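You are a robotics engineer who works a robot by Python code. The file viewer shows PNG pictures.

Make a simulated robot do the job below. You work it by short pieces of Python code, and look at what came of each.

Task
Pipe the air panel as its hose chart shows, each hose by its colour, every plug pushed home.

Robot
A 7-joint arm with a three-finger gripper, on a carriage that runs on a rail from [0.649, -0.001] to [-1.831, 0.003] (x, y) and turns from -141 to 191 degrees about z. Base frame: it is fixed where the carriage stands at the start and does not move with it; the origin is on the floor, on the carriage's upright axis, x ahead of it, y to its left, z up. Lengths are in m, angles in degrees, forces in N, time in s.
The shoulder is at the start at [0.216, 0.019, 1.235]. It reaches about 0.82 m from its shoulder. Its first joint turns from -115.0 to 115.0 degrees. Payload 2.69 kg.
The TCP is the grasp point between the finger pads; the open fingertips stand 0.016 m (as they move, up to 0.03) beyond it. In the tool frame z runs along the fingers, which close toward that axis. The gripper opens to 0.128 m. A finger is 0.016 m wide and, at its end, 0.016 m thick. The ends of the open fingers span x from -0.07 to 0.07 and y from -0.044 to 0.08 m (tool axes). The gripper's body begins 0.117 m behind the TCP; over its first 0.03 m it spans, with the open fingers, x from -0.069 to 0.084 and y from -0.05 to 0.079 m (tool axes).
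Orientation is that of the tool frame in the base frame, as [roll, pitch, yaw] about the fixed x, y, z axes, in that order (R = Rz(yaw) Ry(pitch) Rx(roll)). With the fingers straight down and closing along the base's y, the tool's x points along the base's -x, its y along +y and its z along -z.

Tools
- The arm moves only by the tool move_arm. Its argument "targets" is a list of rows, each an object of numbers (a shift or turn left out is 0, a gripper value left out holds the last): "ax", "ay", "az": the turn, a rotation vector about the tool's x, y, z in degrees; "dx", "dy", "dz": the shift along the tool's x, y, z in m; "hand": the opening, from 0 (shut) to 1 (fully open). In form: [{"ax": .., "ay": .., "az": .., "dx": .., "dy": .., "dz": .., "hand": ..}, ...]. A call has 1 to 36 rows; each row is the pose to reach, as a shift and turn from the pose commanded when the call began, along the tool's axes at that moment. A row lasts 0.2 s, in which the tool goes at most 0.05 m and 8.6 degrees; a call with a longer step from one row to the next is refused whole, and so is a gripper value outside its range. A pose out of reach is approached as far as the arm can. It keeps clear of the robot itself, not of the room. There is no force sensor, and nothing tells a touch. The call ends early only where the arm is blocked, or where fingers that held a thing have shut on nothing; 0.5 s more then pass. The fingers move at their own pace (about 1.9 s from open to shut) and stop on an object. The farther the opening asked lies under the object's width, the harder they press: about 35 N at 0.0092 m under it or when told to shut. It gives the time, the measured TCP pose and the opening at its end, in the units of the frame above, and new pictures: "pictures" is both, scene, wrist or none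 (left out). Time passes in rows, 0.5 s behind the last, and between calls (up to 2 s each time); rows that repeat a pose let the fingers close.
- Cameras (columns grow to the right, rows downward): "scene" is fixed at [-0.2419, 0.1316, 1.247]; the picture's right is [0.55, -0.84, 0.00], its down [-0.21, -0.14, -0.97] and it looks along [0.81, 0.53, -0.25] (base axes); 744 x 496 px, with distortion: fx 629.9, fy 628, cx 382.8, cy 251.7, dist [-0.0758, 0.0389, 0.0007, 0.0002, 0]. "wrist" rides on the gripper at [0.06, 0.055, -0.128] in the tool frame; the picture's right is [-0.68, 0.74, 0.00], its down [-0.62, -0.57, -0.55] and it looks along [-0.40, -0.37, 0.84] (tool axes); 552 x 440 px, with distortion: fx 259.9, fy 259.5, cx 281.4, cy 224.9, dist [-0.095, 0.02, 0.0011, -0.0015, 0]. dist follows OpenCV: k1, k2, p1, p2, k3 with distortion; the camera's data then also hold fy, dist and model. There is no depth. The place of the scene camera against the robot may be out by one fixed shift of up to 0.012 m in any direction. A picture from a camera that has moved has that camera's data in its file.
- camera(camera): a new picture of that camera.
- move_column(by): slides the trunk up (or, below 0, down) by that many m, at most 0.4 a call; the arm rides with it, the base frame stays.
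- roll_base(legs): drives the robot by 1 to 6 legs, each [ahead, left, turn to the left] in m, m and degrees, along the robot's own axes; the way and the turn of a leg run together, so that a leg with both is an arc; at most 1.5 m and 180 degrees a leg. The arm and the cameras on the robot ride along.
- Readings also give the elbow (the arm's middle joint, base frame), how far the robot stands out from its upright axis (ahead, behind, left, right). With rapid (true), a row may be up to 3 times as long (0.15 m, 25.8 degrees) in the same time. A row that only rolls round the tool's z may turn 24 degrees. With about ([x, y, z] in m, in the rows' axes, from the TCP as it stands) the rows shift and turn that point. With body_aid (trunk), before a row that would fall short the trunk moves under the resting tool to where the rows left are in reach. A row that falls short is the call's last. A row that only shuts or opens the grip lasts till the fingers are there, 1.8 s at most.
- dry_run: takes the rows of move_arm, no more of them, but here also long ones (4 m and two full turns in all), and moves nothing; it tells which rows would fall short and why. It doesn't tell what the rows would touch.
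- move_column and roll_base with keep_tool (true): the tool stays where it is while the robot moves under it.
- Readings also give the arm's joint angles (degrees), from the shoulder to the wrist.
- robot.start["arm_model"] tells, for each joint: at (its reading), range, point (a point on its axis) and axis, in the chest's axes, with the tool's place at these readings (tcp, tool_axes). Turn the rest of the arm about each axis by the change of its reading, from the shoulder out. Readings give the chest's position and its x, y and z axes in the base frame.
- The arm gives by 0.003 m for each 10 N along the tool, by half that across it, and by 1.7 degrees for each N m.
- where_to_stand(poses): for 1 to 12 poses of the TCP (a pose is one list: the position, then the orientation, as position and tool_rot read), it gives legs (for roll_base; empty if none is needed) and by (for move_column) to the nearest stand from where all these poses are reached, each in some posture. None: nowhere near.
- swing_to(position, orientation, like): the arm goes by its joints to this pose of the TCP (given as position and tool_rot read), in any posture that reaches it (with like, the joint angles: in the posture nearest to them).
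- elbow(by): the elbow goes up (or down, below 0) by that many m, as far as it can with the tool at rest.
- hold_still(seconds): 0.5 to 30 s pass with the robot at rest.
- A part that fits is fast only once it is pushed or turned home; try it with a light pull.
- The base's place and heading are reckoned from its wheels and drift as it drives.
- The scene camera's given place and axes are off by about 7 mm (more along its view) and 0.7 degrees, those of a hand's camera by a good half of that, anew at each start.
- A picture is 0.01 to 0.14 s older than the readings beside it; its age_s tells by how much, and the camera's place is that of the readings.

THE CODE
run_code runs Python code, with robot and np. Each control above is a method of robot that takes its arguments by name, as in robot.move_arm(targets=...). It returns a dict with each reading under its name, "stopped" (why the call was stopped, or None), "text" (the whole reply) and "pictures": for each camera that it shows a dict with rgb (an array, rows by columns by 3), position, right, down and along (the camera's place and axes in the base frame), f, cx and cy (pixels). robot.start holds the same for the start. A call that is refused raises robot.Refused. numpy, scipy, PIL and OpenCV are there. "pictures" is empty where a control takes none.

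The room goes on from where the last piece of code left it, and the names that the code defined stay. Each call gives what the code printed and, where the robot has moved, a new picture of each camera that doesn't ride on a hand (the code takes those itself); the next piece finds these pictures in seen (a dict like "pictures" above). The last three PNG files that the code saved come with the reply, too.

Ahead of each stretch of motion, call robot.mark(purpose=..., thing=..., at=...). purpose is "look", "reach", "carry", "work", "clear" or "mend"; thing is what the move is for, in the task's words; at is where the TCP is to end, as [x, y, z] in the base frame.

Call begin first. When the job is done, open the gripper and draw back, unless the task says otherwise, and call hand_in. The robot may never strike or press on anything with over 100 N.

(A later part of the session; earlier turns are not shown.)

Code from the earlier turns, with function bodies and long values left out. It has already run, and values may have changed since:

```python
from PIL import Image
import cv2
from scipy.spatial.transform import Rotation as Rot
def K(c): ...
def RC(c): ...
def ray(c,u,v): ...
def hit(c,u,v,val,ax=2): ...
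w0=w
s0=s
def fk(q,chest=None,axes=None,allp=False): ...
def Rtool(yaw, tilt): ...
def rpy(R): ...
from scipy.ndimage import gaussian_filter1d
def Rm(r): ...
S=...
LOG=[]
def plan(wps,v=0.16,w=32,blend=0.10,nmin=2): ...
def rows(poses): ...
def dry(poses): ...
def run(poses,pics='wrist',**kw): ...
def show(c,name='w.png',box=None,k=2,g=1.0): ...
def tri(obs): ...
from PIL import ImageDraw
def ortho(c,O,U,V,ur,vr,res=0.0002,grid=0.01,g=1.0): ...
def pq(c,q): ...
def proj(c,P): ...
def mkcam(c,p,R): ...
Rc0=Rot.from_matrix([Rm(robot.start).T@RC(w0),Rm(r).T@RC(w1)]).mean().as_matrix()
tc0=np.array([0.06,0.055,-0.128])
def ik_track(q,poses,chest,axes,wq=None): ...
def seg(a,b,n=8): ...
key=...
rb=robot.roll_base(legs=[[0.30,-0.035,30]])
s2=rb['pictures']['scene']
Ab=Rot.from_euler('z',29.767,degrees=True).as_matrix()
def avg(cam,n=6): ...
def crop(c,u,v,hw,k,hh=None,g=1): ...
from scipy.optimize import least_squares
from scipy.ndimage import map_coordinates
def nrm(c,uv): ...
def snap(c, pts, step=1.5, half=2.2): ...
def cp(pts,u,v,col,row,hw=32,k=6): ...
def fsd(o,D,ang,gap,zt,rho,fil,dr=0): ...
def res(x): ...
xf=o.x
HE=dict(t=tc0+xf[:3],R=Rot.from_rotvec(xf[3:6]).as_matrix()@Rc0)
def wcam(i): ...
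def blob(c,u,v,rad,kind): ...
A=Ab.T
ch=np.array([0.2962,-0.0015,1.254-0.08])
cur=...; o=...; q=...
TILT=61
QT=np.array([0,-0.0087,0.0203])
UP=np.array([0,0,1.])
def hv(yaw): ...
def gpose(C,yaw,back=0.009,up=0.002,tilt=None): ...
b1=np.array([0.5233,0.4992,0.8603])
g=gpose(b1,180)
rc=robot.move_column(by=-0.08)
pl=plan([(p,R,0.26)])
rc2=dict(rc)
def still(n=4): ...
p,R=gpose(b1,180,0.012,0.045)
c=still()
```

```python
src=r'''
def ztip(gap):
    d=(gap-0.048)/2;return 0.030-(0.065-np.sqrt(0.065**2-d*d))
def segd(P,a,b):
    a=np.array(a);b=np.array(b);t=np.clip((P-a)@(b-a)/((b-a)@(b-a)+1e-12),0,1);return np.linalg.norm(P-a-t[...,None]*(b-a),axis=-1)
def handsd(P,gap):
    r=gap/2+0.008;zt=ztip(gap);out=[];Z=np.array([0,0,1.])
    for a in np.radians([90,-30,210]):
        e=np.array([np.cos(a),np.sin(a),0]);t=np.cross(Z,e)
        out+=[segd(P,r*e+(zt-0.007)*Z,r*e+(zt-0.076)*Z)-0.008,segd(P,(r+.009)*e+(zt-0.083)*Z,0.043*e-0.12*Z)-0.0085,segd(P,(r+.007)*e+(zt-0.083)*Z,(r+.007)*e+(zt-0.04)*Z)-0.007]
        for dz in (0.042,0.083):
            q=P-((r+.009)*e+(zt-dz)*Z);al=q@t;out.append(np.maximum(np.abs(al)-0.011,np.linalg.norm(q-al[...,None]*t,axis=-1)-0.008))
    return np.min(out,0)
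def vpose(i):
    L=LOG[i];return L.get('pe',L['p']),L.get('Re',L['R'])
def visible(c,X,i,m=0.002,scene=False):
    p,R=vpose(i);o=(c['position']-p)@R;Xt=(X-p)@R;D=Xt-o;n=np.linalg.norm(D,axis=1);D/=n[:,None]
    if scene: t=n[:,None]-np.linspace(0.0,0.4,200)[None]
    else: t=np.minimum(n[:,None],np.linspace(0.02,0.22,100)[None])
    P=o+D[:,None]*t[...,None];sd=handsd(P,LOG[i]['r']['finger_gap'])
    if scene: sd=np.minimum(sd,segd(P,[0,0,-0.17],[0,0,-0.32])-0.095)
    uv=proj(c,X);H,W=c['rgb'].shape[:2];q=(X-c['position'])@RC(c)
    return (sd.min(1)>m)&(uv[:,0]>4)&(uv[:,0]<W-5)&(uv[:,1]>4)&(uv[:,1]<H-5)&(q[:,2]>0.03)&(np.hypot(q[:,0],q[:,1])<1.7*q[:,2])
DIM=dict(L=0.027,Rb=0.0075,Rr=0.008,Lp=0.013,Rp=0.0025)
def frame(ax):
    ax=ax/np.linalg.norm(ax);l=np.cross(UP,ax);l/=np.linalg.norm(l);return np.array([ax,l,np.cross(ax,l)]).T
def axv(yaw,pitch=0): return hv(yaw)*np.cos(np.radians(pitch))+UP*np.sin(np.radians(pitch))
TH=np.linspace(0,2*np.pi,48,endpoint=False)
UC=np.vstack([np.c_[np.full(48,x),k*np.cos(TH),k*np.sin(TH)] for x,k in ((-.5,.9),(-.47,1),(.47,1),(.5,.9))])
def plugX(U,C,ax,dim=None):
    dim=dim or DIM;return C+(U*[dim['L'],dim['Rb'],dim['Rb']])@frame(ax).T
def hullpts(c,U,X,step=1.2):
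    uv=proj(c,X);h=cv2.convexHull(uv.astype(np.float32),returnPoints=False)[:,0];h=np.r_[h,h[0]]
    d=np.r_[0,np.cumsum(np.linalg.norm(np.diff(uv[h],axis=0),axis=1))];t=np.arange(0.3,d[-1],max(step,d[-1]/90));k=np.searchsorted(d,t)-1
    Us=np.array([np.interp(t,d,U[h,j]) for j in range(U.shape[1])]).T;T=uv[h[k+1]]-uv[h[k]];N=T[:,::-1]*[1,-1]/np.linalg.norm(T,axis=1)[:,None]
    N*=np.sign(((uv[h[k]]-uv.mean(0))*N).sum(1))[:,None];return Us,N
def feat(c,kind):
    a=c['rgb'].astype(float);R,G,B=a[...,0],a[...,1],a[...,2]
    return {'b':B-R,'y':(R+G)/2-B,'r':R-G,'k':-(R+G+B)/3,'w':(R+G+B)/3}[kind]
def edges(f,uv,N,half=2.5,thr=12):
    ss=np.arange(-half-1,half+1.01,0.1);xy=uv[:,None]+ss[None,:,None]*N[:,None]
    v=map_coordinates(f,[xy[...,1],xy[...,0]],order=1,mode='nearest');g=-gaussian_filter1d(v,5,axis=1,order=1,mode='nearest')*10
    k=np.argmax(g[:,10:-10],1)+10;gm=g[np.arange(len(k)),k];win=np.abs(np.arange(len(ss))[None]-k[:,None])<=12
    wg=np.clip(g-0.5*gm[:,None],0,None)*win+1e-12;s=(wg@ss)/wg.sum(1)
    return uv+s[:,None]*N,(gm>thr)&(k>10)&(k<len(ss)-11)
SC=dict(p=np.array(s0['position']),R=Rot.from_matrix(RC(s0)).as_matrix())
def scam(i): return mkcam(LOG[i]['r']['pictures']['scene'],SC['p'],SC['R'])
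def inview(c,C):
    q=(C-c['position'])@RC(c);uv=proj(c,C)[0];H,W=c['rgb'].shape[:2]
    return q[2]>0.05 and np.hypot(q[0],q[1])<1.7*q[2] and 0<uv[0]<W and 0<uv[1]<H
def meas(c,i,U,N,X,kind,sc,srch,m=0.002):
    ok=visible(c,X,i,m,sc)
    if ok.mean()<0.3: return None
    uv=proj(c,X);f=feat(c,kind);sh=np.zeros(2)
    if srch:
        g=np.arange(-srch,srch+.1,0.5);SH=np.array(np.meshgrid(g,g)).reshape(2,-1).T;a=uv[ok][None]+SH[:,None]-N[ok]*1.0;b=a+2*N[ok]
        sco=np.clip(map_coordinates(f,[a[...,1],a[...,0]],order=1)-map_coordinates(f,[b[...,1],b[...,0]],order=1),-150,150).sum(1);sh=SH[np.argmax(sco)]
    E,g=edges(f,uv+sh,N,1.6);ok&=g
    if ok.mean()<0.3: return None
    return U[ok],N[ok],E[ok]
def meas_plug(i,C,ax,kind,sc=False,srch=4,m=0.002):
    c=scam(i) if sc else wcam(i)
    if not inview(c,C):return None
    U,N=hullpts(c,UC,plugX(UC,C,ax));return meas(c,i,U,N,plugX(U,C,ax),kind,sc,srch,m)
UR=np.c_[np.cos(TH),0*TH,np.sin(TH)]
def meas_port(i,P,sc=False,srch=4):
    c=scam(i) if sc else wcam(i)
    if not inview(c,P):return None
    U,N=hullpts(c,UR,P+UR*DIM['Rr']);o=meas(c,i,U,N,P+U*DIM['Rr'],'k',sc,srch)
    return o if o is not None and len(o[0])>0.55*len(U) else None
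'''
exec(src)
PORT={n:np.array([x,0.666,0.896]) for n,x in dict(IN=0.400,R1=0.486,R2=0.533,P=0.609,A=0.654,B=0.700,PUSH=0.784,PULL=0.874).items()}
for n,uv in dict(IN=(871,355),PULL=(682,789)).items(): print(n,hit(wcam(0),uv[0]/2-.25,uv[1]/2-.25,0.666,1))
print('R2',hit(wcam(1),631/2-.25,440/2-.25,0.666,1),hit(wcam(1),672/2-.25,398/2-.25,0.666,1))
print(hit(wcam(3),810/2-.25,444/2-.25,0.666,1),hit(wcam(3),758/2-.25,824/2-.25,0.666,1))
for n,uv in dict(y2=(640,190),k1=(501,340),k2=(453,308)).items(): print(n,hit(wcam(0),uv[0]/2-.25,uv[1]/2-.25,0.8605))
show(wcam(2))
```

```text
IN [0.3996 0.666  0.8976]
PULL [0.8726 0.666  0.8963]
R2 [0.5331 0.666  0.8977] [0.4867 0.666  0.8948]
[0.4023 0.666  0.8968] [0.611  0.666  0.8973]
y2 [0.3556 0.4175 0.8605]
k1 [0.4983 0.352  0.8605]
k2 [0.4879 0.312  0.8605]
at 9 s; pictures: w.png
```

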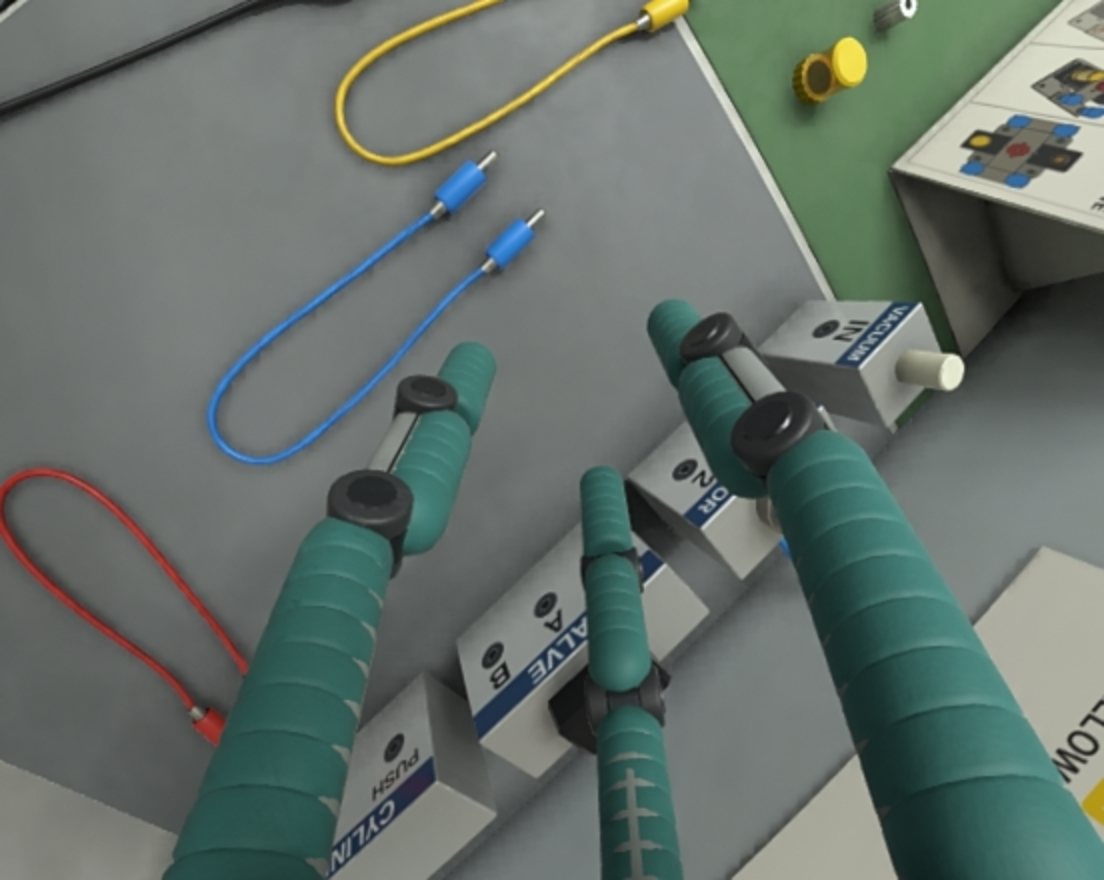

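```python
src2=r'''
OBS=[]  # (view, is_scene, name, U,N,E)
def rpose(i):
    c=LOG[i]['r']['pictures']['wrist'];R=Rot.from_matrix(RC(c)).as_matrix()@Rc0.T;return np.array(c['position'])-R@tc0,R
def collect(i,plugs,ports=True,sc=False,srch=5):
    global OBS
    names=list(plugs)+(list(PORT) if ports is True else list(ports))
    OBS=[o for o in OBS if not(o[0]==i and o[1]==sc and o[2] in names)]
    for n in names:
        o=meas_port(i,PORT[n],sc,srch) if n in PORT else meas_plug(i,PL[n]['C'],axv(PL[n]['yaw']),n[0],sc,srch)
        if o is not None: OBS.append((i,sc,n)+o)
def rv(x): return Rot.from_rotvec(x).as_matrix()
def ba(views=None,glob=True,verbose=True):
    allv=sorted({o[0] for o in OBS if not o[1]});views=allv if views is None else views
    obs=OBS if glob else None
    if not glob:
        pls=sorted({o[2] for o in OBS if o[0] in views and o[2] in PL});obs=[o for o in OBS if (o[0] in views) or o[2] in pls]
    else: pls=sorted({o[2] for o in OBS if o[2] in PL})
    pn=list(PORT);x0=[];ix={}
    def add(k,v): ix[k]=slice(len(x0),len(x0)+len(v));x0.extend(v)
    pri={}
    for i in views:
        L=LOG[i];pc,Rr=rpose(i);pri[i]=(L.get('prior',0.5*L['p']+0.25*pc+0.25*np.array(L['r']['position'])),Rr);p,R=vpose(i)
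        add(i,np.r_[p-pri[i][0],Rot.from_matrix(R@Rr.T).as_rotvec()])
    for n in pls: add(n,[*PL[n]['C'][:2],np.radians(PL[n]['yaw'])])
    G=dict(he=np.r_[HE['t']-tc0,Rot.from_matrix(HE['R']@Rc0.T).as_rotvec()],sc=np.r_[SC['p']-s0['position'],Rot.from_matrix(SC['R']@SR0.T).as_rotvec()],px=[PORT[n][0] for n in pn],pg=GEO['pg'],dim=[DIM['L'],DIM['Rb'],DIM['Rr'],GEO['zp'],GEO['eb']])
    if glob:
        for k,v in G.items(): add(k,v)
    def un(x):
        g=lambda k:x[ix[k]] if k in ix else np.array(G[k])
        he=g('he');sc=g('sc');d=g('dim');pg=g('pg')
        V={i:(pri[i][0]+x[ix[i]][:3],rv(x[ix[i]][3:])@pri[i][1]) for i in views}
        Pt={n:np.array([px,pg[0]+pg[2]*(px-.65),pg[1]+pg[3]*(px-.65)]) for n,px in zip(pn,g('px'))}
        return he,sc,d,pg,V,Pt
    def f(x,split=False):
        he,sc,d,pg,V,Pt=un(x);ht=tc0+he[:3];hR=rv(he[3:])@Rc0;sp=s0['position']+sc[:3];sR=rv(sc[3:])@SR0;e=[]
        for i,s,n,U,N,E in obs:
            if s: cp_,cR,c=sp,sR,s0
            else:
                p,R=V[i] if i in V else vpose(i);cp_,cR,c=p+R@ht,R@hR,w0
            if n in Pt: X=Pt[n]+U*d[2];eb=0
            else:
                a=x[ix[n]];cs,sn=np.cos(a[2]),np.sin(a[2]);X=np.array([a[0],a[1],d[3]])+(U*[d[0],d[1],d[1]])@np.array([[cs,sn,0],[-sn,cs,0],[0,0,1]]);eb=d[4]*100
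            e.append((((pq(c,(X-cp_)@cR)-E)*N).sum(1)+eb)/(1.2 if n[0]=='k' else 0.5))
        if split:return e
        for i in views: e.append(x[ix[i]]/(np.r_[[0.003]*2,0.001,[0.002]*2,0.006] if i==0 else np.r_[[0.0007]*3,[0.002]*3]))
        if glob: e+=[LHE@(he-xf[:6]),sc/np.r_[[0.012]*3,[0.015]*3],[pg[2]/0.01,pg[3]/0.001,d[4]/0.003]]
        return np.concatenate(e)
    o=least_squares(f,np.array(x0),x_scale=1e-3,loss='soft_l1',f_scale=1.5,max_nfev=25);x=o.x
    he,sc,d,pg,V,Pt=un(x)
    HE.update(t=tc0+he[:3],R=rv(he[3:])@Rc0);SC.update(p=s0['position']+sc[:3],R=rv(sc[3:])@SR0);PORT.update(Pt);DIM.update(L=d[0],Rb=d[1],Rr=d[2]);GEO.update(zp=d[3],eb=d[4],pg=pg)
    for i in views: LOG[i]['pe'],LOG[i]['Re']=V[i]
    for n in pls: a=x[ix[n]];PL[n].update(C=np.array([a[0],a[1],d[3]]),yaw=np.degrees(a[2]))
    if verbose:
        if glob: print('he',he[:3]*1e3,np.degrees(he[3:]),'sc',sc[:3]*1e3,np.degrees(sc[3:]),'\ndim',d*1e3,'pg',pg,{n:round(float(PORT[n][0]),4) for n in pn})
        for i in views[-6:]:
            L=LOG[i];print(i,'-cmd',((L['pe']-L['p'])*1e3).round(1),Rot.from_matrix(L['Re']@L['R'].T).as_rotvec(degrees=True).round(2),'-cam',((L['pe']-rpose(i)[0])*1e3).round(1),np.degrees(x[ix[i]][3:]).round(2),'-tcp',((L['pe']-L['r']['position'])*1e3).round(1))
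        print({n:(PL[n]['C'][:2].round(4).tolist(),round(float(PL[n]['yaw']),1)) for n in pls})
        print(' '.join('%d%s:%s %.2f'%(ob[0],'s' if ob[1] else '',ob[2],np.sqrt(np.mean(e**2))*0.5) for ob,e in zip(obs,f(x,True)) if verbose==2 or ob[0]==views[-1] or np.sqrt(np.mean(e**2))>1.4))
'''
exec(src2)
SR0=SC['R'].copy()
cov=np.linalg.inv(o.jac.T@o.jac)[:6,:6]*2;LHE=np.linalg.cholesky(np.linalg.inv(cov)).T
GEO=dict(zp=0.8605,eb=0.0,pg=np.array([0.666,0.897,0,0]))
PL={n:dict(C=np.array([x,y,0.8605]),yaw=a) for n,(x,y,a) in dict(b1=(.5233,.4992,180),b2=(.5249,.4595,182),y1=(.3611,.4557,173),y2=(.3556,.4175,173),k1=(.4983,.352,160),k2=(.4879,.312,160)).items()}
for n in PORT: PORT[n][2]=0.897
# rough scene pose from clicks
cl=dict(IN=(318,339.5),R1=(354,321),R2=(372,312),P=(397.5,299),A=(411.5,291.5),B=(424.5,285),PUSH=(446.5,274),PULL=(467.5,263))
XX=np.array([PORT[n] for n in cl]+[PL[n]['C'] for n in ('y1','y2','b1','b2')]);uu=np.array(list(cl.values())+[blob(s2,434,416,20,'yellow'),blob(s2,462,427,18,'yellow'),blob(s2,462,361,15,'blue'),blob(s2,488,367,15,'blue')])
oo=least_squares(lambda x:np.r_[(proj(mkcam(s0,s0['position']+x[:3],rv(x[3:])@SR0),XX)-uu).ravel(),x/0.012],np.zeros(6));print(oo.x,np.abs(oo.fun).max())
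SC.update(p=s0['position']+oo.x[:3],R=rv(oo.x[3:])@SR0)
for it in range(2):
    for i in range(4): collect(i,list(PL))
    collect(3,list(PL),sc=True);collect(1,list(PL),sc=True)
    ba(verbose=2*it)
```

```text
Traceback (most recent call last):
  File "code18", line 63, in <module>
    cov=np.linalg.inv(o.jac.T@o.jac)[:6,:6]*2;LHE=np.linalg.cholesky(np.linalg.inv(cov)).T
                      ^^^^^
AttributeError: 'numpy.ndarray' object has no attribute 'jac'
at 9 s; pictures: none, as the robot has not moved
```

```python
of=least_squares(res,xf,x_scale=1e-3,loss='soft_l1')
cov=np.linalg.inv(of.jac.T@of.jac)[:6,:6]*2;LHE=np.linalg.cholesky(np.linalg.inv(cov)).T
GEO=dict(zp=0.8605,eb=0.0,pg=np.array([0.666,0.897,0,0]))
PL={n:dict(C=np.array([x,y,0.8605]),yaw=a) for n,(x,y,a) in dict(b1=(.5233,.4992,180),b2=(.5249,.4595,182),y1=(.3611,.4557,173),y2=(.3556,.4175,173),k1=(.4983,.352,160),k2=(.4879,.312,160)).items()}
for n in PORT: PORT[n][2]=0.897
cl=dict(IN=(318,339.5),R1=(354,321),R2=(372,312),P=(397.5,299),A=(411.5,291.5),B=(424.5,285),PUSH=(446.5,274),PULL=(467.5,263))
XX=np.array([PORT[n] for n in cl]+[PL[n]['C'] for n in ('y1','y2','b1','b2')]);uu=np.array(list(cl.values())+[blob(s2,434,416,20,'yellow'),blob(s2,462,427,18,'yellow'),blob(s2,462,361,15,'blue'),blob(s2,488,367,15,'blue')])
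oo=least_squares(lambda x:np.r_[(proj(mkcam(s0,s0['position']+x[:3],rv(x[3:])@SR0),XX)-uu).ravel(),x/0.012],np.zeros(6));print(oo.x,np.abs(oo.fun).max())
SC.update(p=s0['position']+oo.x[:3],R=rv(oo.x[3:])@SR0)
import time;t0=time.time()
for it in range(2):
    for i in range(4): collect(i,list(PL))
    collect(3,list(PL),sc=True);collect(1,list(PL),sc=True)
    ba(verbose=2*it)
print(time.time()-t0)
```

```text
[ 0.004   0.0031 -0.0074  0.0016  0.0055  0.007 ] 0.6203909909276508
he [ 1.6604 -6.7168  3.9804] [ 0.029  -0.1315 -0.2023] sc [-0.5615  2.9151 -8.1073] [-0.0831  0.1334  0.3857] 
dim [ 26.2185   7.087    8.9031 857.1371  -3.6707] pg [ 0.6683  0.8958 -0.0037  0.0032] {'IN': 0.4007, 'R1': 0.4863, 'R2': 0.5346, 'P': 0.6109, 'A': 0.6553, 'B': 0.7003, 'PUSH': 0.7852, 'PULL': 0.8762}
0 -cmd [-2.4  0.2  0.4] [ 0.14 -0.03 -0.12] -cam [-3.6 -1.   0.1] [ 0.02 -0.08 -0.11] -tcp [-1.9  1.1 -0.9]
1 -cmd [0.2 0.8 0.8] [ 0.15  0.19 -0.16] -cam [-0.7 -0.2 -0.4] [-0.01  0.01  0.05] -tcp [-1.1 -0.3 -0. ]
2 -cmd [-0.1 -0.  -0.5] [ 0.51 -0.06 -0.2 ] -cam [ 0.3 -1.2 -1.3] [ 0.39 -0.19 -0.1 ] -tcp [-0.7 -0.5 -0.7]
3 -cmd [0.3 0.4 0.1] [ 0.19  0.45 -0.16] -cam [ 0.5 -0.3  0.8] [-0.09  0.08  0.09] -tcp [ 1.6 -0.1  0.5]
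{'b1': ([0.5228, 0.5021], 182.8), 'b2': ([0.5244, 0.4624], 183.0), 'k1': ([0.4983, 0.3529], 161.8), 'k2': ([0.4872, 0.3134], 161.1), 'y1': ([0.3601, 0.4589], 173.6), 'y2': ([0.3548, 0.4194], 173.5)}
0:b1 0.26 0:b2 0.26 0:y1 0.25 0:y2 0.33 0:k1 0.18 0:k2 0.14 0:IN 0.15 0:A 0.13 0:B 0.14 0:PUSH 0.05 1:b1 0.15 1:b2 0.15 1:y1 0.25 1:y2 0.95 1:k1 0.42 1:R2 0.19 1:P 0.22 1:A 0.14 1:B 0.18 1:PUSH 0.15 2:b1 0.17 2:b2 0.19 2:y1 1.33 2:IN 0.17 2:R2 0.09 2:A 0.05 2:B 0.10 2:PUSH 0.10 3:b2 0.24 3:y1 0.51 3:y2 0.36 3:k1 0.58 3:IN 0.19 3:P 0.12 3s:b1 0.33 3s:b2 0.32 3s:y1 0.33 3s:y2 0.34 3s:k1 0.24 3s:k2 0.21 3s:IN 0.19 3s:R1 0.10 3s:R2 0.06 3s:P 0.06 3s:A 0.09 3s:B 0.13 3s:PUSH 0.14 1s:b1 0.35 1s:b2 0.31 1s:y1 0.32 1s:y2 0.32 1s:k1 0.23 1s:k2 0.21 1s:IN 0.19 1s:R1 0.10 1s:R2 0.06 1s:P 0.06 1s:A 0.09 1s:B 0.13 1s:PUSH 0.14 1s:PULL 0.13
4.006368398666382
at 9 s; pictures: none, as the robot has not moved
```

```python
def overlay(c,C,ax,hw=30,k=6,extra=None,pts=None,g=1,ctr=None):
    u,v=proj(c,C if ctr is None else ctr)[0];im=Image.fromarray(crop(c,u,v,hw,k,g=g));d=ImageDraw.Draw(im);o=np.array([int(round(u))-hw,int(round(v))-hw]);T=lambda uv:(uv-o+0.5)*k-0.5
    U,N=hullpts(c,UC,plugX(UC,C,ax))
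    for x,y in T(proj(c,plugX(U,C,ax))): d.ellipse([x-.7,y-.7,x+.7,y+.7],fill=(255,0,255))
    Xp=C+np.vstack([np.c_[np.full(48,x),DIM['Rp']*np.cos(TH),DIM['Rp']*np.sin(TH)] for x in (DIM['L']/2,DIM['L']/2+DIM['Lp'])])@frame(ax).T
    U,N=hullpts(c,Xp,Xp)
    for x,y in T(proj(c,U)): d.ellipse([x-.7,y-.7,x+.7,y+.7],fill=(255,0,0))
    if extra is not None:
        for x,y in T(proj(c,extra)): d.ellipse([x-.7,y-.7,x+.7,y+.7],fill=(255,255,0))
    if pts is not None:
        for x,y in T(pts): d.ellipse([x-.7,y-.7,x+.7,y+.7],fill=(0,255,0))
    return np.array(im)
def ov(i,n,sc=False,**kw):
    E=[o[5] for o in OBS if o[:3]==(i,sc,n)];return overlay(scam(i) if sc else wcam(i),PL[n]['C'],axv(PL[n]['yaw']),pts=E[0] if E else None,**kw)
Image.fromarray(np.vstack([np.hstack([ov(3,'b2',hw=36),ov(3,'k1',hw=36),ov(3,'y1',hw=18,k=12)]),np.hstack([ov(2,'b1',hw=24,k=9),ov(2,'y1',hw=24,k=9),ov(3,'b1',True,hw=18,k=12)])])).save('f.png')
```

```text
at 9 s; pictures: f.png
```

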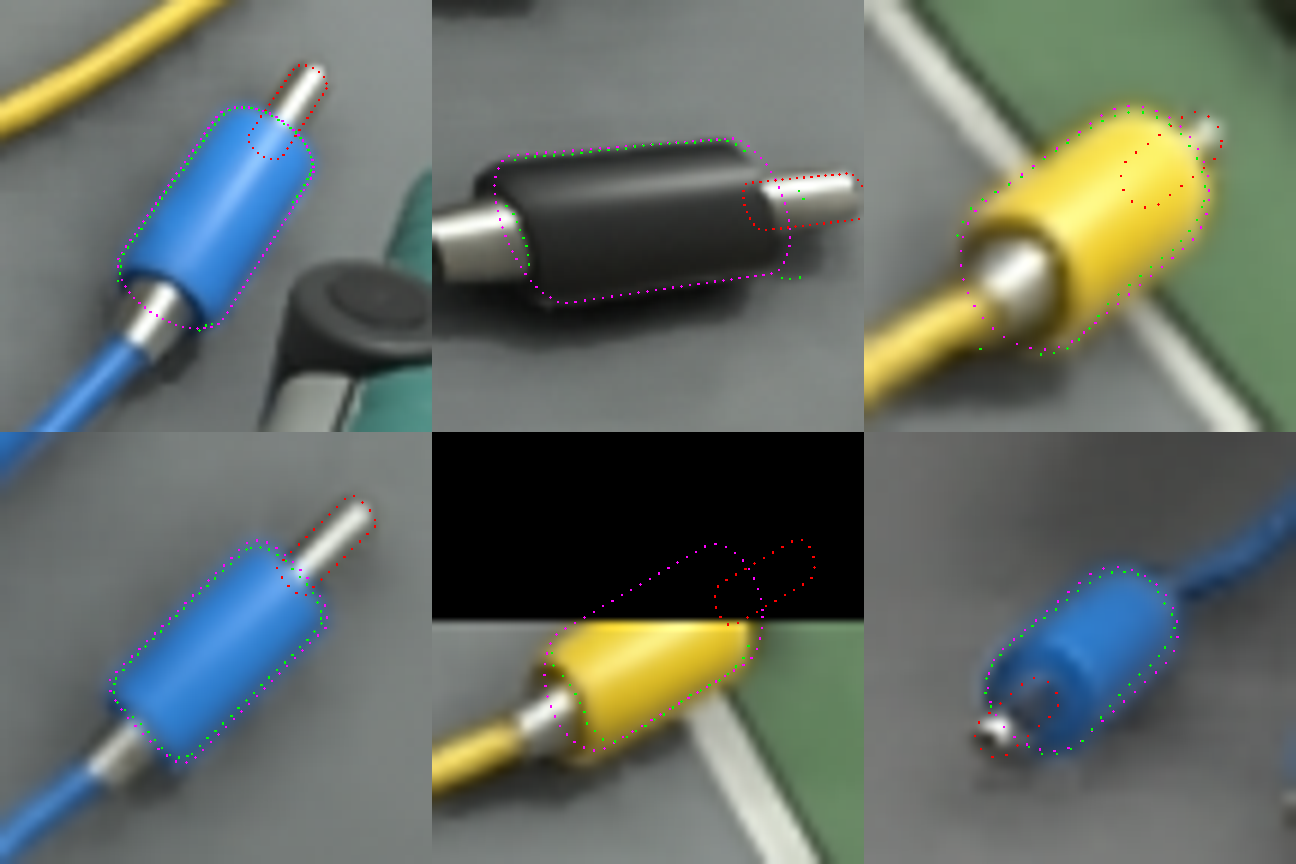

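```python
OBS=[o for o in OBS if o[:3] not in [(2,False,'y1'),(1,False,'y2'),(3,False,'k1'),(1,False,'k1'),(3,False,'y1'),(3,False,'y2')]]
ba()
TILT=64
def fingerX(i,pose=None,gap=None):
    p,R=pose or vpose(i);gap=gap or LOG[i]['r']['finger_gap'];r=gap/2+.008;zt=ztip(gap);out=[]
    for a in np.radians([90,-30,210]):
        out.append(p+np.vstack([np.c_[r*np.cos(a)+k*np.cos(TH),r*np.sin(a)+k*np.sin(TH),np.full(48,zt-z)] for z,k in ((0,.004),(.0012,.0068),(.004,.008),(.035,.008))])@R.T)
    return out
def fouts(c,i): return np.vstack([hullpts(c,X,X)[0] for X in fingerX(i)])
n='b1';c=scam(3)
Image.fromarray(overlay(c,PL[n]['C'],axv(PL[n]['yaw']),hw=45,k=10,extra=fouts(c,3),ctr=PL[n]['C']+[0,0,0.035])).save('f.png')
p,R=gpose(PL[n]['C'],PL[n]['yaw'],0.009,0.002);dry(plan([(p,R,0.22)]))
```

```text
he [ 1.7121 -7.0321  4.1281] [-0.0778 -0.1397 -0.2386] sc [ 0.0689  1.7074 -5.2692] [-0.1459  0.2768  0.4549] 
dim [ 26.4741   7.0602   8.9032 857.3744  -3.6697] pg [ 0.668   0.8957 -0.0037  0.0017] {'IN': 0.4003, 'R1': 0.4859, 'R2': 0.5343, 'P': 0.6102, 'A': 0.6548, 'B': 0.6997, 'PUSH': 0.7844, 'PULL': 0.8751}
0 -cmd [-1.7 -0.2 -0.5] [ 0.21  0.   -0.08] -cam [-2.9 -1.5 -0.8] [ 0.1  -0.05 -0.07] -tcp [-1.2  0.7 -1.8]
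1 -cmd [0.3 0.6 0.7] [ 0.13  0.18 -0.16] -cam [-0.6 -0.5 -0.4] [-0.03  0.    0.06] -tcp [-1.  -0.5 -0.1]
2 -cmd [0.4 0.8 0.3] [ 0.14  0.09 -0.17] -cam [ 0.8 -0.4 -0.5] [ 0.02 -0.04 -0.07] -tcp [-0.2  0.3  0.1]
3 -cmd [-0.3 -0.1 -0.1] [ 0.3   0.32 -0.21] -cam [-0.1 -0.8  0.5] [ 0.02 -0.05  0.04] -tcp [ 0.9 -0.6  0.2]
{'b1': ([0.5224, 0.5018], 182.8), 'b2': ([0.524, 0.462], 183.0), 'k1': ([0.4991, 0.3519], 162.2), 'k2': ([0.4876, 0.3131], 161.2), 'y1': ([0.3605, 0.4586], 173.2), 'y2': ([0.3555, 0.4191], 173.1)}
3:b2 0.19 3:IN 0.07 3:P 0.11 3s:b1 0.30 3s:b2 0.28 3s:y1 0.30 3s:y2 0.31 3s:k1 0.20 3s:k2 0.20 3s:IN 0.19 3s:R1 0.10 3s:R2 0.07 3s:P 0.06 3s:A 0.08 3s:B 0.12 3s:PUSH 0.13
would fall short: row 4 (row 4: the arm can't take that pose from this posture; short by 0.008 m and 2.0 degrees; the last pose is in reach with the trunk moved by -0.15 m; with body_aid the robot looks for a place from which the rows are in reach)
at 9 s; pictures: scene, f.png
```

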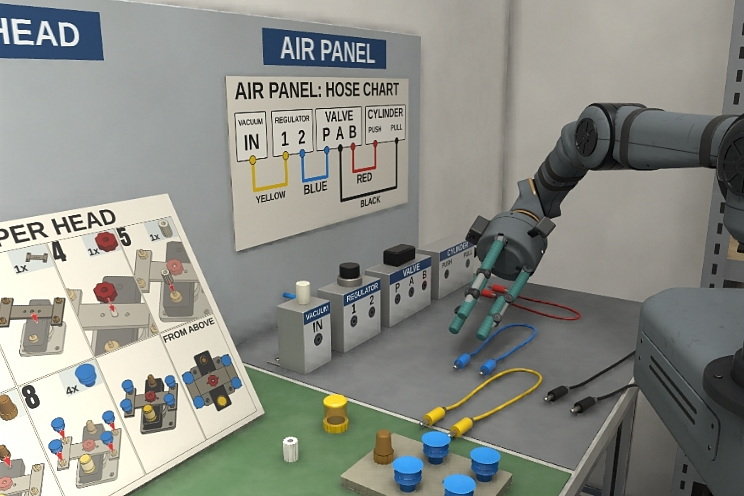

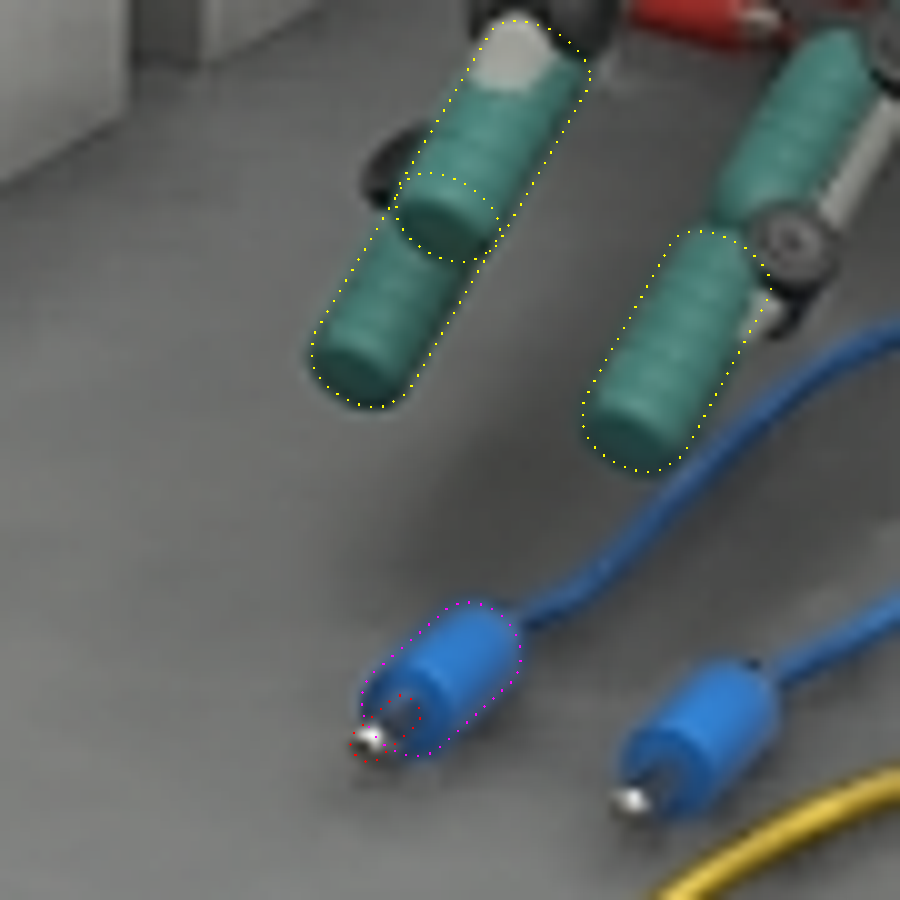

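```python
for tl in (62,63,64):
  for dz in (0,-0.03,-0.05):
    ch=np.array([0.2965,-0.0015,1.1752+dz]);q=LOG[3]['r']['joint angles'];cur=fk(q,ch,Ab.T)
    nx=gpose(PL['b1']['C'],PL['b1']['yaw'],0.009,0.002,tl);o=ik_track(q,seg(cur,nx),ch,Ab.T);print(tl,dz,o[-1].round(0))
print(fk(LOG[3]['r']['joint angles'],np.array([0.2965,-0.0015,1.1752]),Ab.T)[0],S['p'])
```

```text
62 0 [ -18.    0.  101.   15.  -14.  142. -103.    3.]
62 -0.03 [ -13.   -6.   91.   31.   -8.  133. -100.    0.]
62 -0.05 [-12.  -7.  86.  37.  -6. 131. -99.   0.]
63 0 [ -21.    5.  100.   20.  -14.  141. -105.    6.]
63 -0.03 [ -14.   -5.   94.   26.  -11.  139. -102.    0.]
63 -0.05 [ -12.   -7.   89.   34.   -8.  135. -101.    0.]
64 0 [ -23.    7.   99.   22.  -14.  140. -107.   11.]
64 -0.03 [ -17.   -0.   99.   16.  -18.  149. -107.    1.]
64 -0.05 [ -13.   -6.   91.   29.  -10.  139. -102.    0.]
[0.5496 0.4986 0.9221] [0.5488 0.4992 0.9228]
at 9 s; pictures: none, as the robot has not moved
```

```python
TILT=62.5
n='b1';g=gpose(PL[n]['C'],PL[n]['yaw'],0.009,0.002);robot.mark(purpose='reach',thing='blue hose plug',at=g[0].tolist())
rc=robot.move_column(by=-0.03);print(rc['position'],rc['chest position'])
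S['p']=S['p']+[0,0,-0.03];S['last']=rc
p,R=gpose(PL[n]['C'],PL[n]['yaw'],0.009,0.006)
pl=plan([(p,R,0.21)]);t=robot.dry_run(targets=rows(pl))['text'];print(t)
if t.startswith('every'):
    r=run(pl);c=still();show(c);i=len(LOG)-1
    collect(i,['b1','b2']);ba()
    Image.fromarray(np.hstack([overlay(c,PL[n]['C'],axv(PL[n]['yaw']),hw=45,k=7,extra=fouts(c,i)) for c in (wcam(i),scam(i))])).save('f.png')
```

```text
[0.547, 0.501, 0.8917] [0.2956, -0.0005, 1.1459]
every row is in reach
#4 t 11.4 stop None pos [0.5434, 0.5042, 0.8807] err mm [-2.   1.3  0.2] rot [ 0.    0.   -0.12] gap 0.0287 q [-12.9, -6.4, 91.4, 30.6, -7.9, 134.4, -100.2] chest [0.2956, -0.0008, 1.1457]
he [ 1.6323 -6.996   4.1413] [-0.0653 -0.1089 -0.2338] sc [-1.0521  1.2585 -5.3269] [-0.1532  0.2729  0.4468] 
dim [ 26.5328   6.9818   8.9182 856.8147  -3.1468] pg [ 0.6681  0.8952 -0.0039  0.0018] {'IN': 0.4002, 'R1': 0.4859, 'R2': 0.5343, 'P': 0.6103, 'A': 0.655, 'B': 0.6999, 'PUSH': 0.7848, 'PULL': 0.8756}
0 -cmd [-1.9 -0.6 -0.4] [ 0.22 -0.   -0.1 ] -cam [-3.  -1.9 -0.7] [ 0.11 -0.06 -0.09] -tcp [-1.4  0.3 -1.7]
1 -cmd [0.3 0.5 0.8] [ 0.13  0.18 -0.18] -cam [-0.6 -0.5 -0.4] [-0.03  0.01  0.04] -tcp [-1.  -0.5 -0. ]
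2 -cmd [0.5 0.7 0.2] [ 0.13  0.09 -0.19] -cam [ 0.9 -0.5 -0.6] [ 0.01 -0.04 -0.09] -tcp [-0.1  0.3  0. ]
3 -cmd [-0.1 -0.2 -0.4] [ 0.29  0.32 -0.24] -cam [ 0.1 -0.9  0.2] [ 0.01 -0.05  0.01] -tcp [ 1.1 -0.7 -0.1]
4 -cmd [-1.   0.7  0.3] [-0.06  0.13 -0.28] -cam [-0.4 -0.1  0.4] [ 0.03 -0.    0.08] -tcp [ 1.  -0.6  0.1]
{'b1': ([0.5224, 0.5017], 182.7), 'b2': ([0.524, 0.4618], 182.9), 'k1': ([0.499, 0.3516], 162.1), 'k2': ([0.4875, 0.3127], 161.1), 'y1': ([0.3603, 0.4584], 173.2), 'y2': ([0.3552, 0.4189], 173.1)}
4:b1 0.19 4:b2 0.12 4:IN 0.06
at 11 s; pictures: scene, w.png, f.png
```

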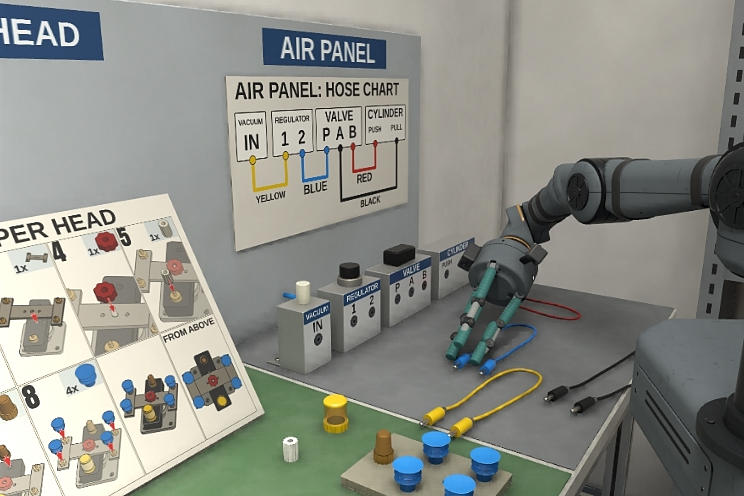

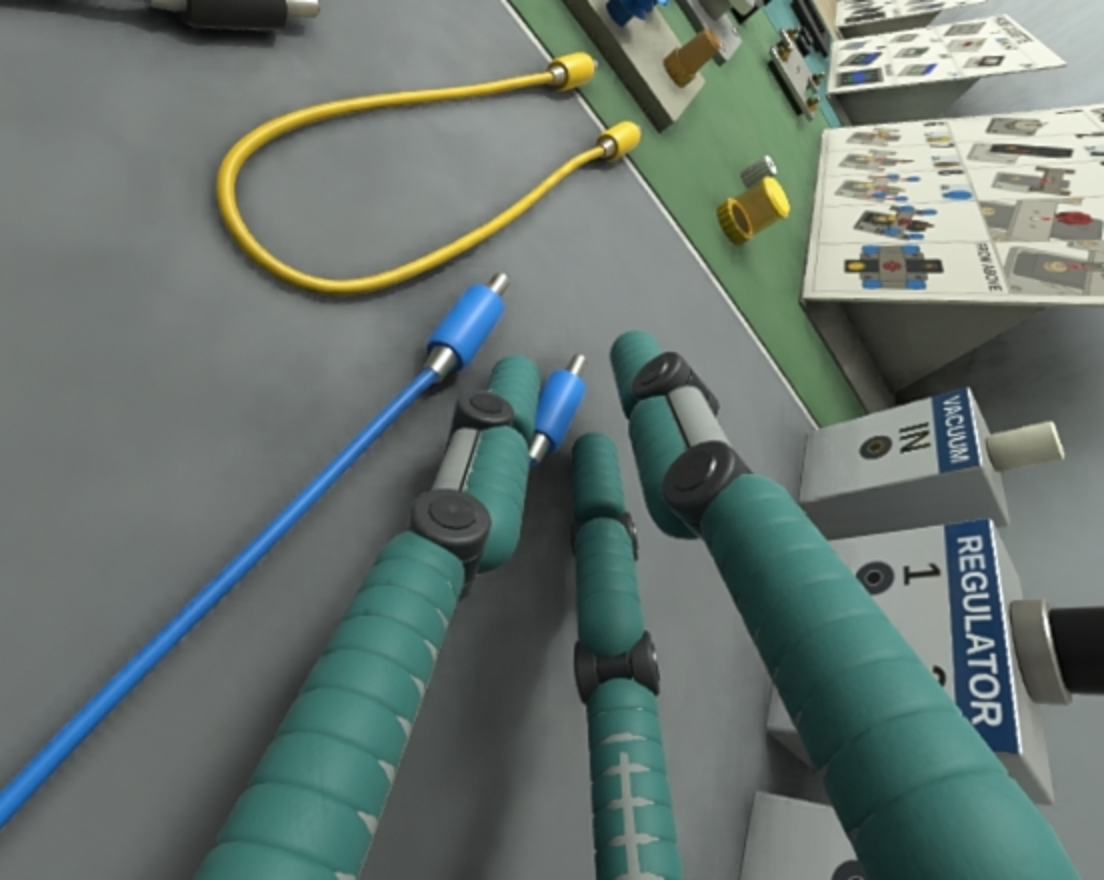

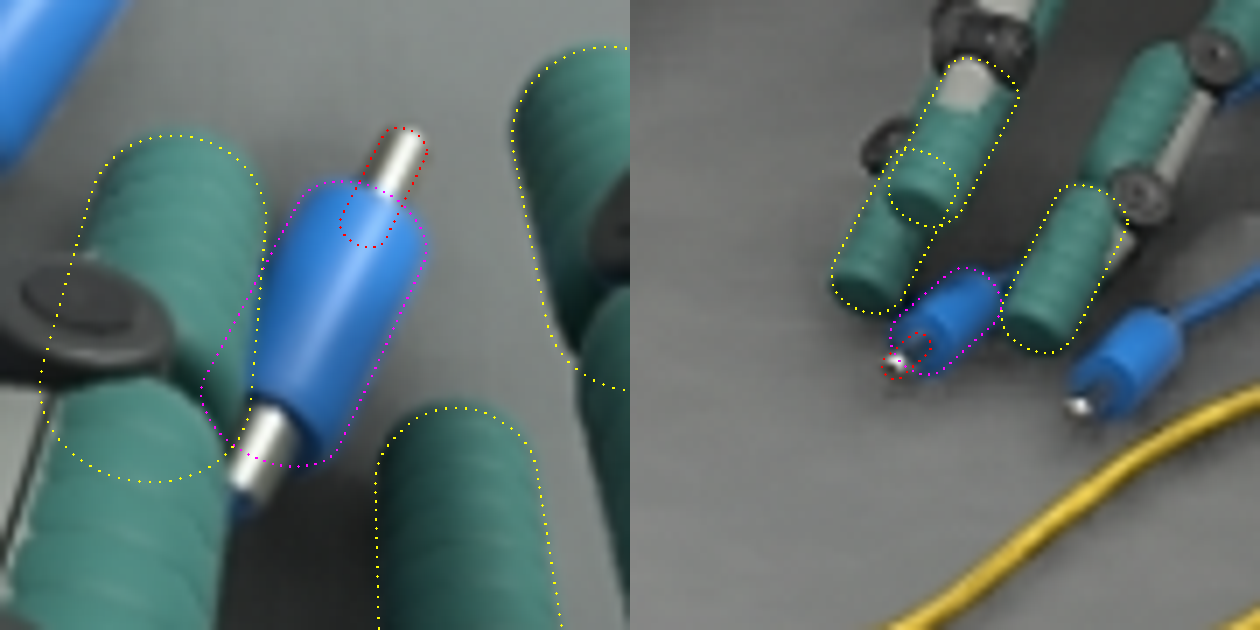

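```python
S['p']=S['p']+np.array([-0.001,0.0007,0.0003])
p,R=gpose(PL[n]['C'],PL[n]['yaw'],0.009,0.0025)
r=run([(p+0.0025*UP,R,0.17),(p+0.0008*UP,R,0.12),(p,R,0.05),(p,R,0.0)]);c=still();i=len(LOG)-1
collect(i,['b2']);ba([i],False)
Image.fromarray(np.hstack([overlay(c,PL[n]['C'],axv(PL[n]['yaw']),hw=45,k=7,extra=fouts(c,i)) for c in (wcam(i),scam(i))])).save('f.png')
```

```text
#5 t 22.2 stop None pos [0.5453, 0.5018, 0.8764] err mm [-0.1 -0.9 -0. ] rot [-0.12  0.5  -0.37] gap 0.0159 q [-13.2, -5.6, 93.1, 27.9, -9.1, 136.5, -100.9] chest [0.2956, -0.001, 1.145]
5 -cmd [ 0.5 -0.4  0.8] [-0.01  0.44 -0.51] -cam [-0.6 -1.4  0.5] [ 0.11 -0.07  0.01] -tcp [0.5 0.5 0.8]
{'b2': ([0.524, 0.4618], 182.8)}
5:b2 0.15 5:IN 0.16 5:R1 0.14
at 24 s; pictures: scene, f.png
```

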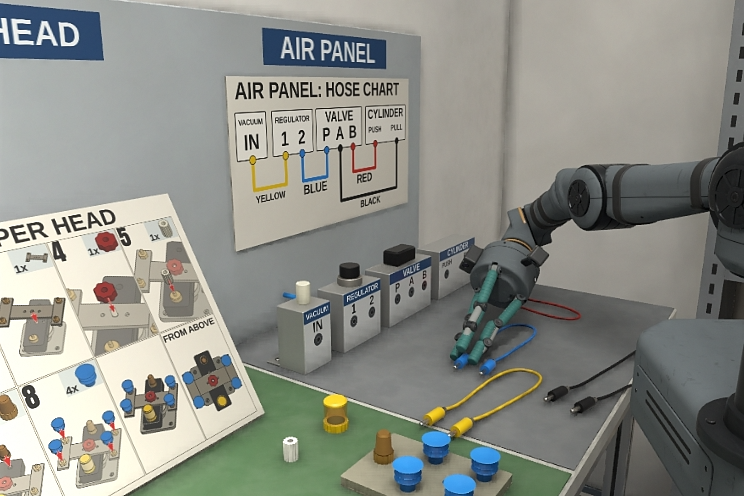

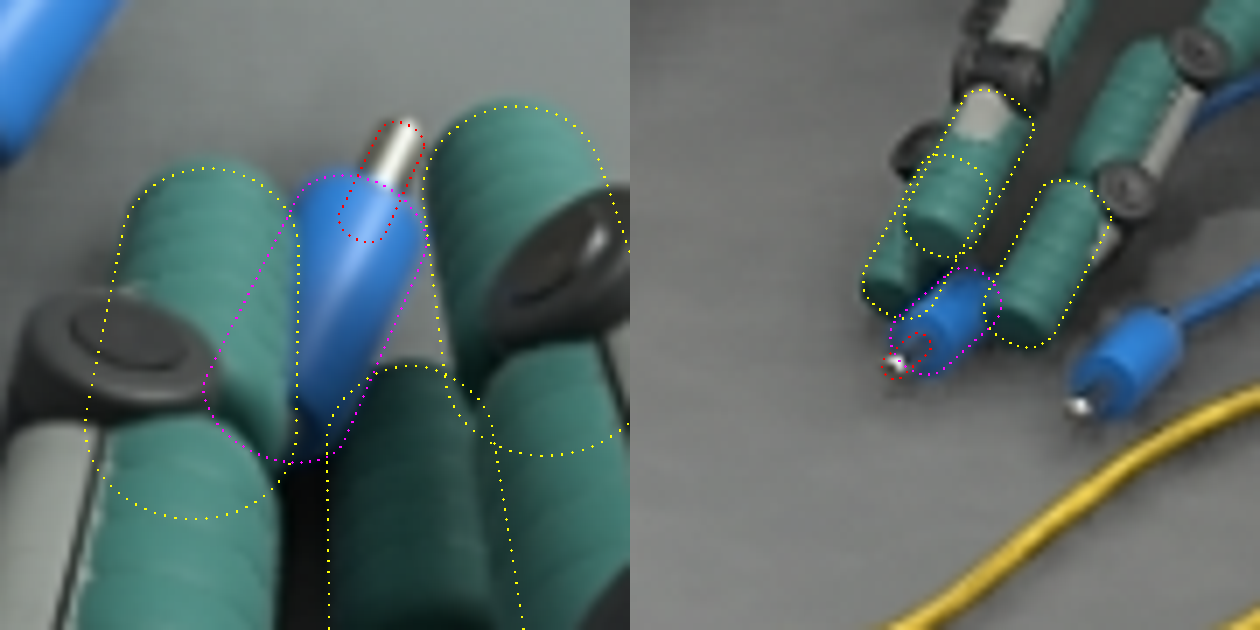

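```python
def inhand(i,n):
    p,R=vpose(i);return dict(C=R.T@(PL[n]['C']-p),ax=R.T@axv(PL[n]['yaw']),n=n)
IH=inhand(5,'b1');print(IH)
def NY(): v=np.array([-GEO['pg'][2],1,0]);return v/np.linalg.norm(v)
def ppose(port,d,ih=None):
    # d: distance of the plug body's front from the face
    ih=ih or IH;a=ih['ax']/np.linalg.norm(ih['ax']);l=np.array([1,0,0.])-a*a[0];l/=np.linalg.norm(l)
    R=frame(NY())@np.array([a,l,np.cross(a,l)]);return PORT[port]-NY()*(d+DIM['L']/2)-R@ih['C'],R
pt,Rt=ppose('P',0.023)
robot.mark(purpose='carry',thing='blue hose plug to valve port P',at=ppose('P',0)[0].tolist())
mid=Rtool(135,TILT)
pl=plan([(S['p']+[-0.004,0.002,0.03],Rtool(180,TILT)),(np.array([0.575,0.575,0.905])-mid@IH['C'],mid),(pt-0.012*NY(),Rot.from_euler('z',5,degrees=True).as_matrix()@Rt),(pt,Rt)],v=0.10,w=32)
t=robot.dry_run(targets=rows(pl))['text'];print(len(pl),t)
if t.startswith('every'):
    r=run(pl);c=still();show(c);i=len(LOG)-1
    collect(i,[]);ba([i],False)
    p,R=vpose(i)
    Image.fromarray(np.hstack([overlay(c,p+R@IH['C'],R@IH['ax'],hw=45,k=7,extra=np.vstack([fouts(c,i),PORT['P']+UR*DIM['Rr']])) for c in (wcam(i),scam(i))])).save('f.png')
```

```text
{'C': array([-0.0002, -0.0075,  0.0301]), 'ax': array([0.0089, 0.4549, 0.8905]), 'n': 'b1'}
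18 every row is in reach
#6 t 28.3 stop None pos [0.6113, 0.6091, 0.9148] err mm [ 1.7  0.6 -0.7] rot [-0.04  0.2  -0.27] gap 0.0159 q [-34.8, 20.1, 55.8, 130.1, 114.6, 79.3, -116.7] chest [0.2957, -0.0001, 1.1455]
6 -cmd [ 0.5 -2.2 -0.2] [ 0.09  0.31 -0.13] -cam [-1.4 -0.8  1.8] [ 0.14 -0.01  0.03] -tcp [-1.2 -2.8  0.5]
{}
6:R1 0.28 6:R2 0.17 6:P 0.12
at 30 s; pictures: scene, w.png, f.png
```

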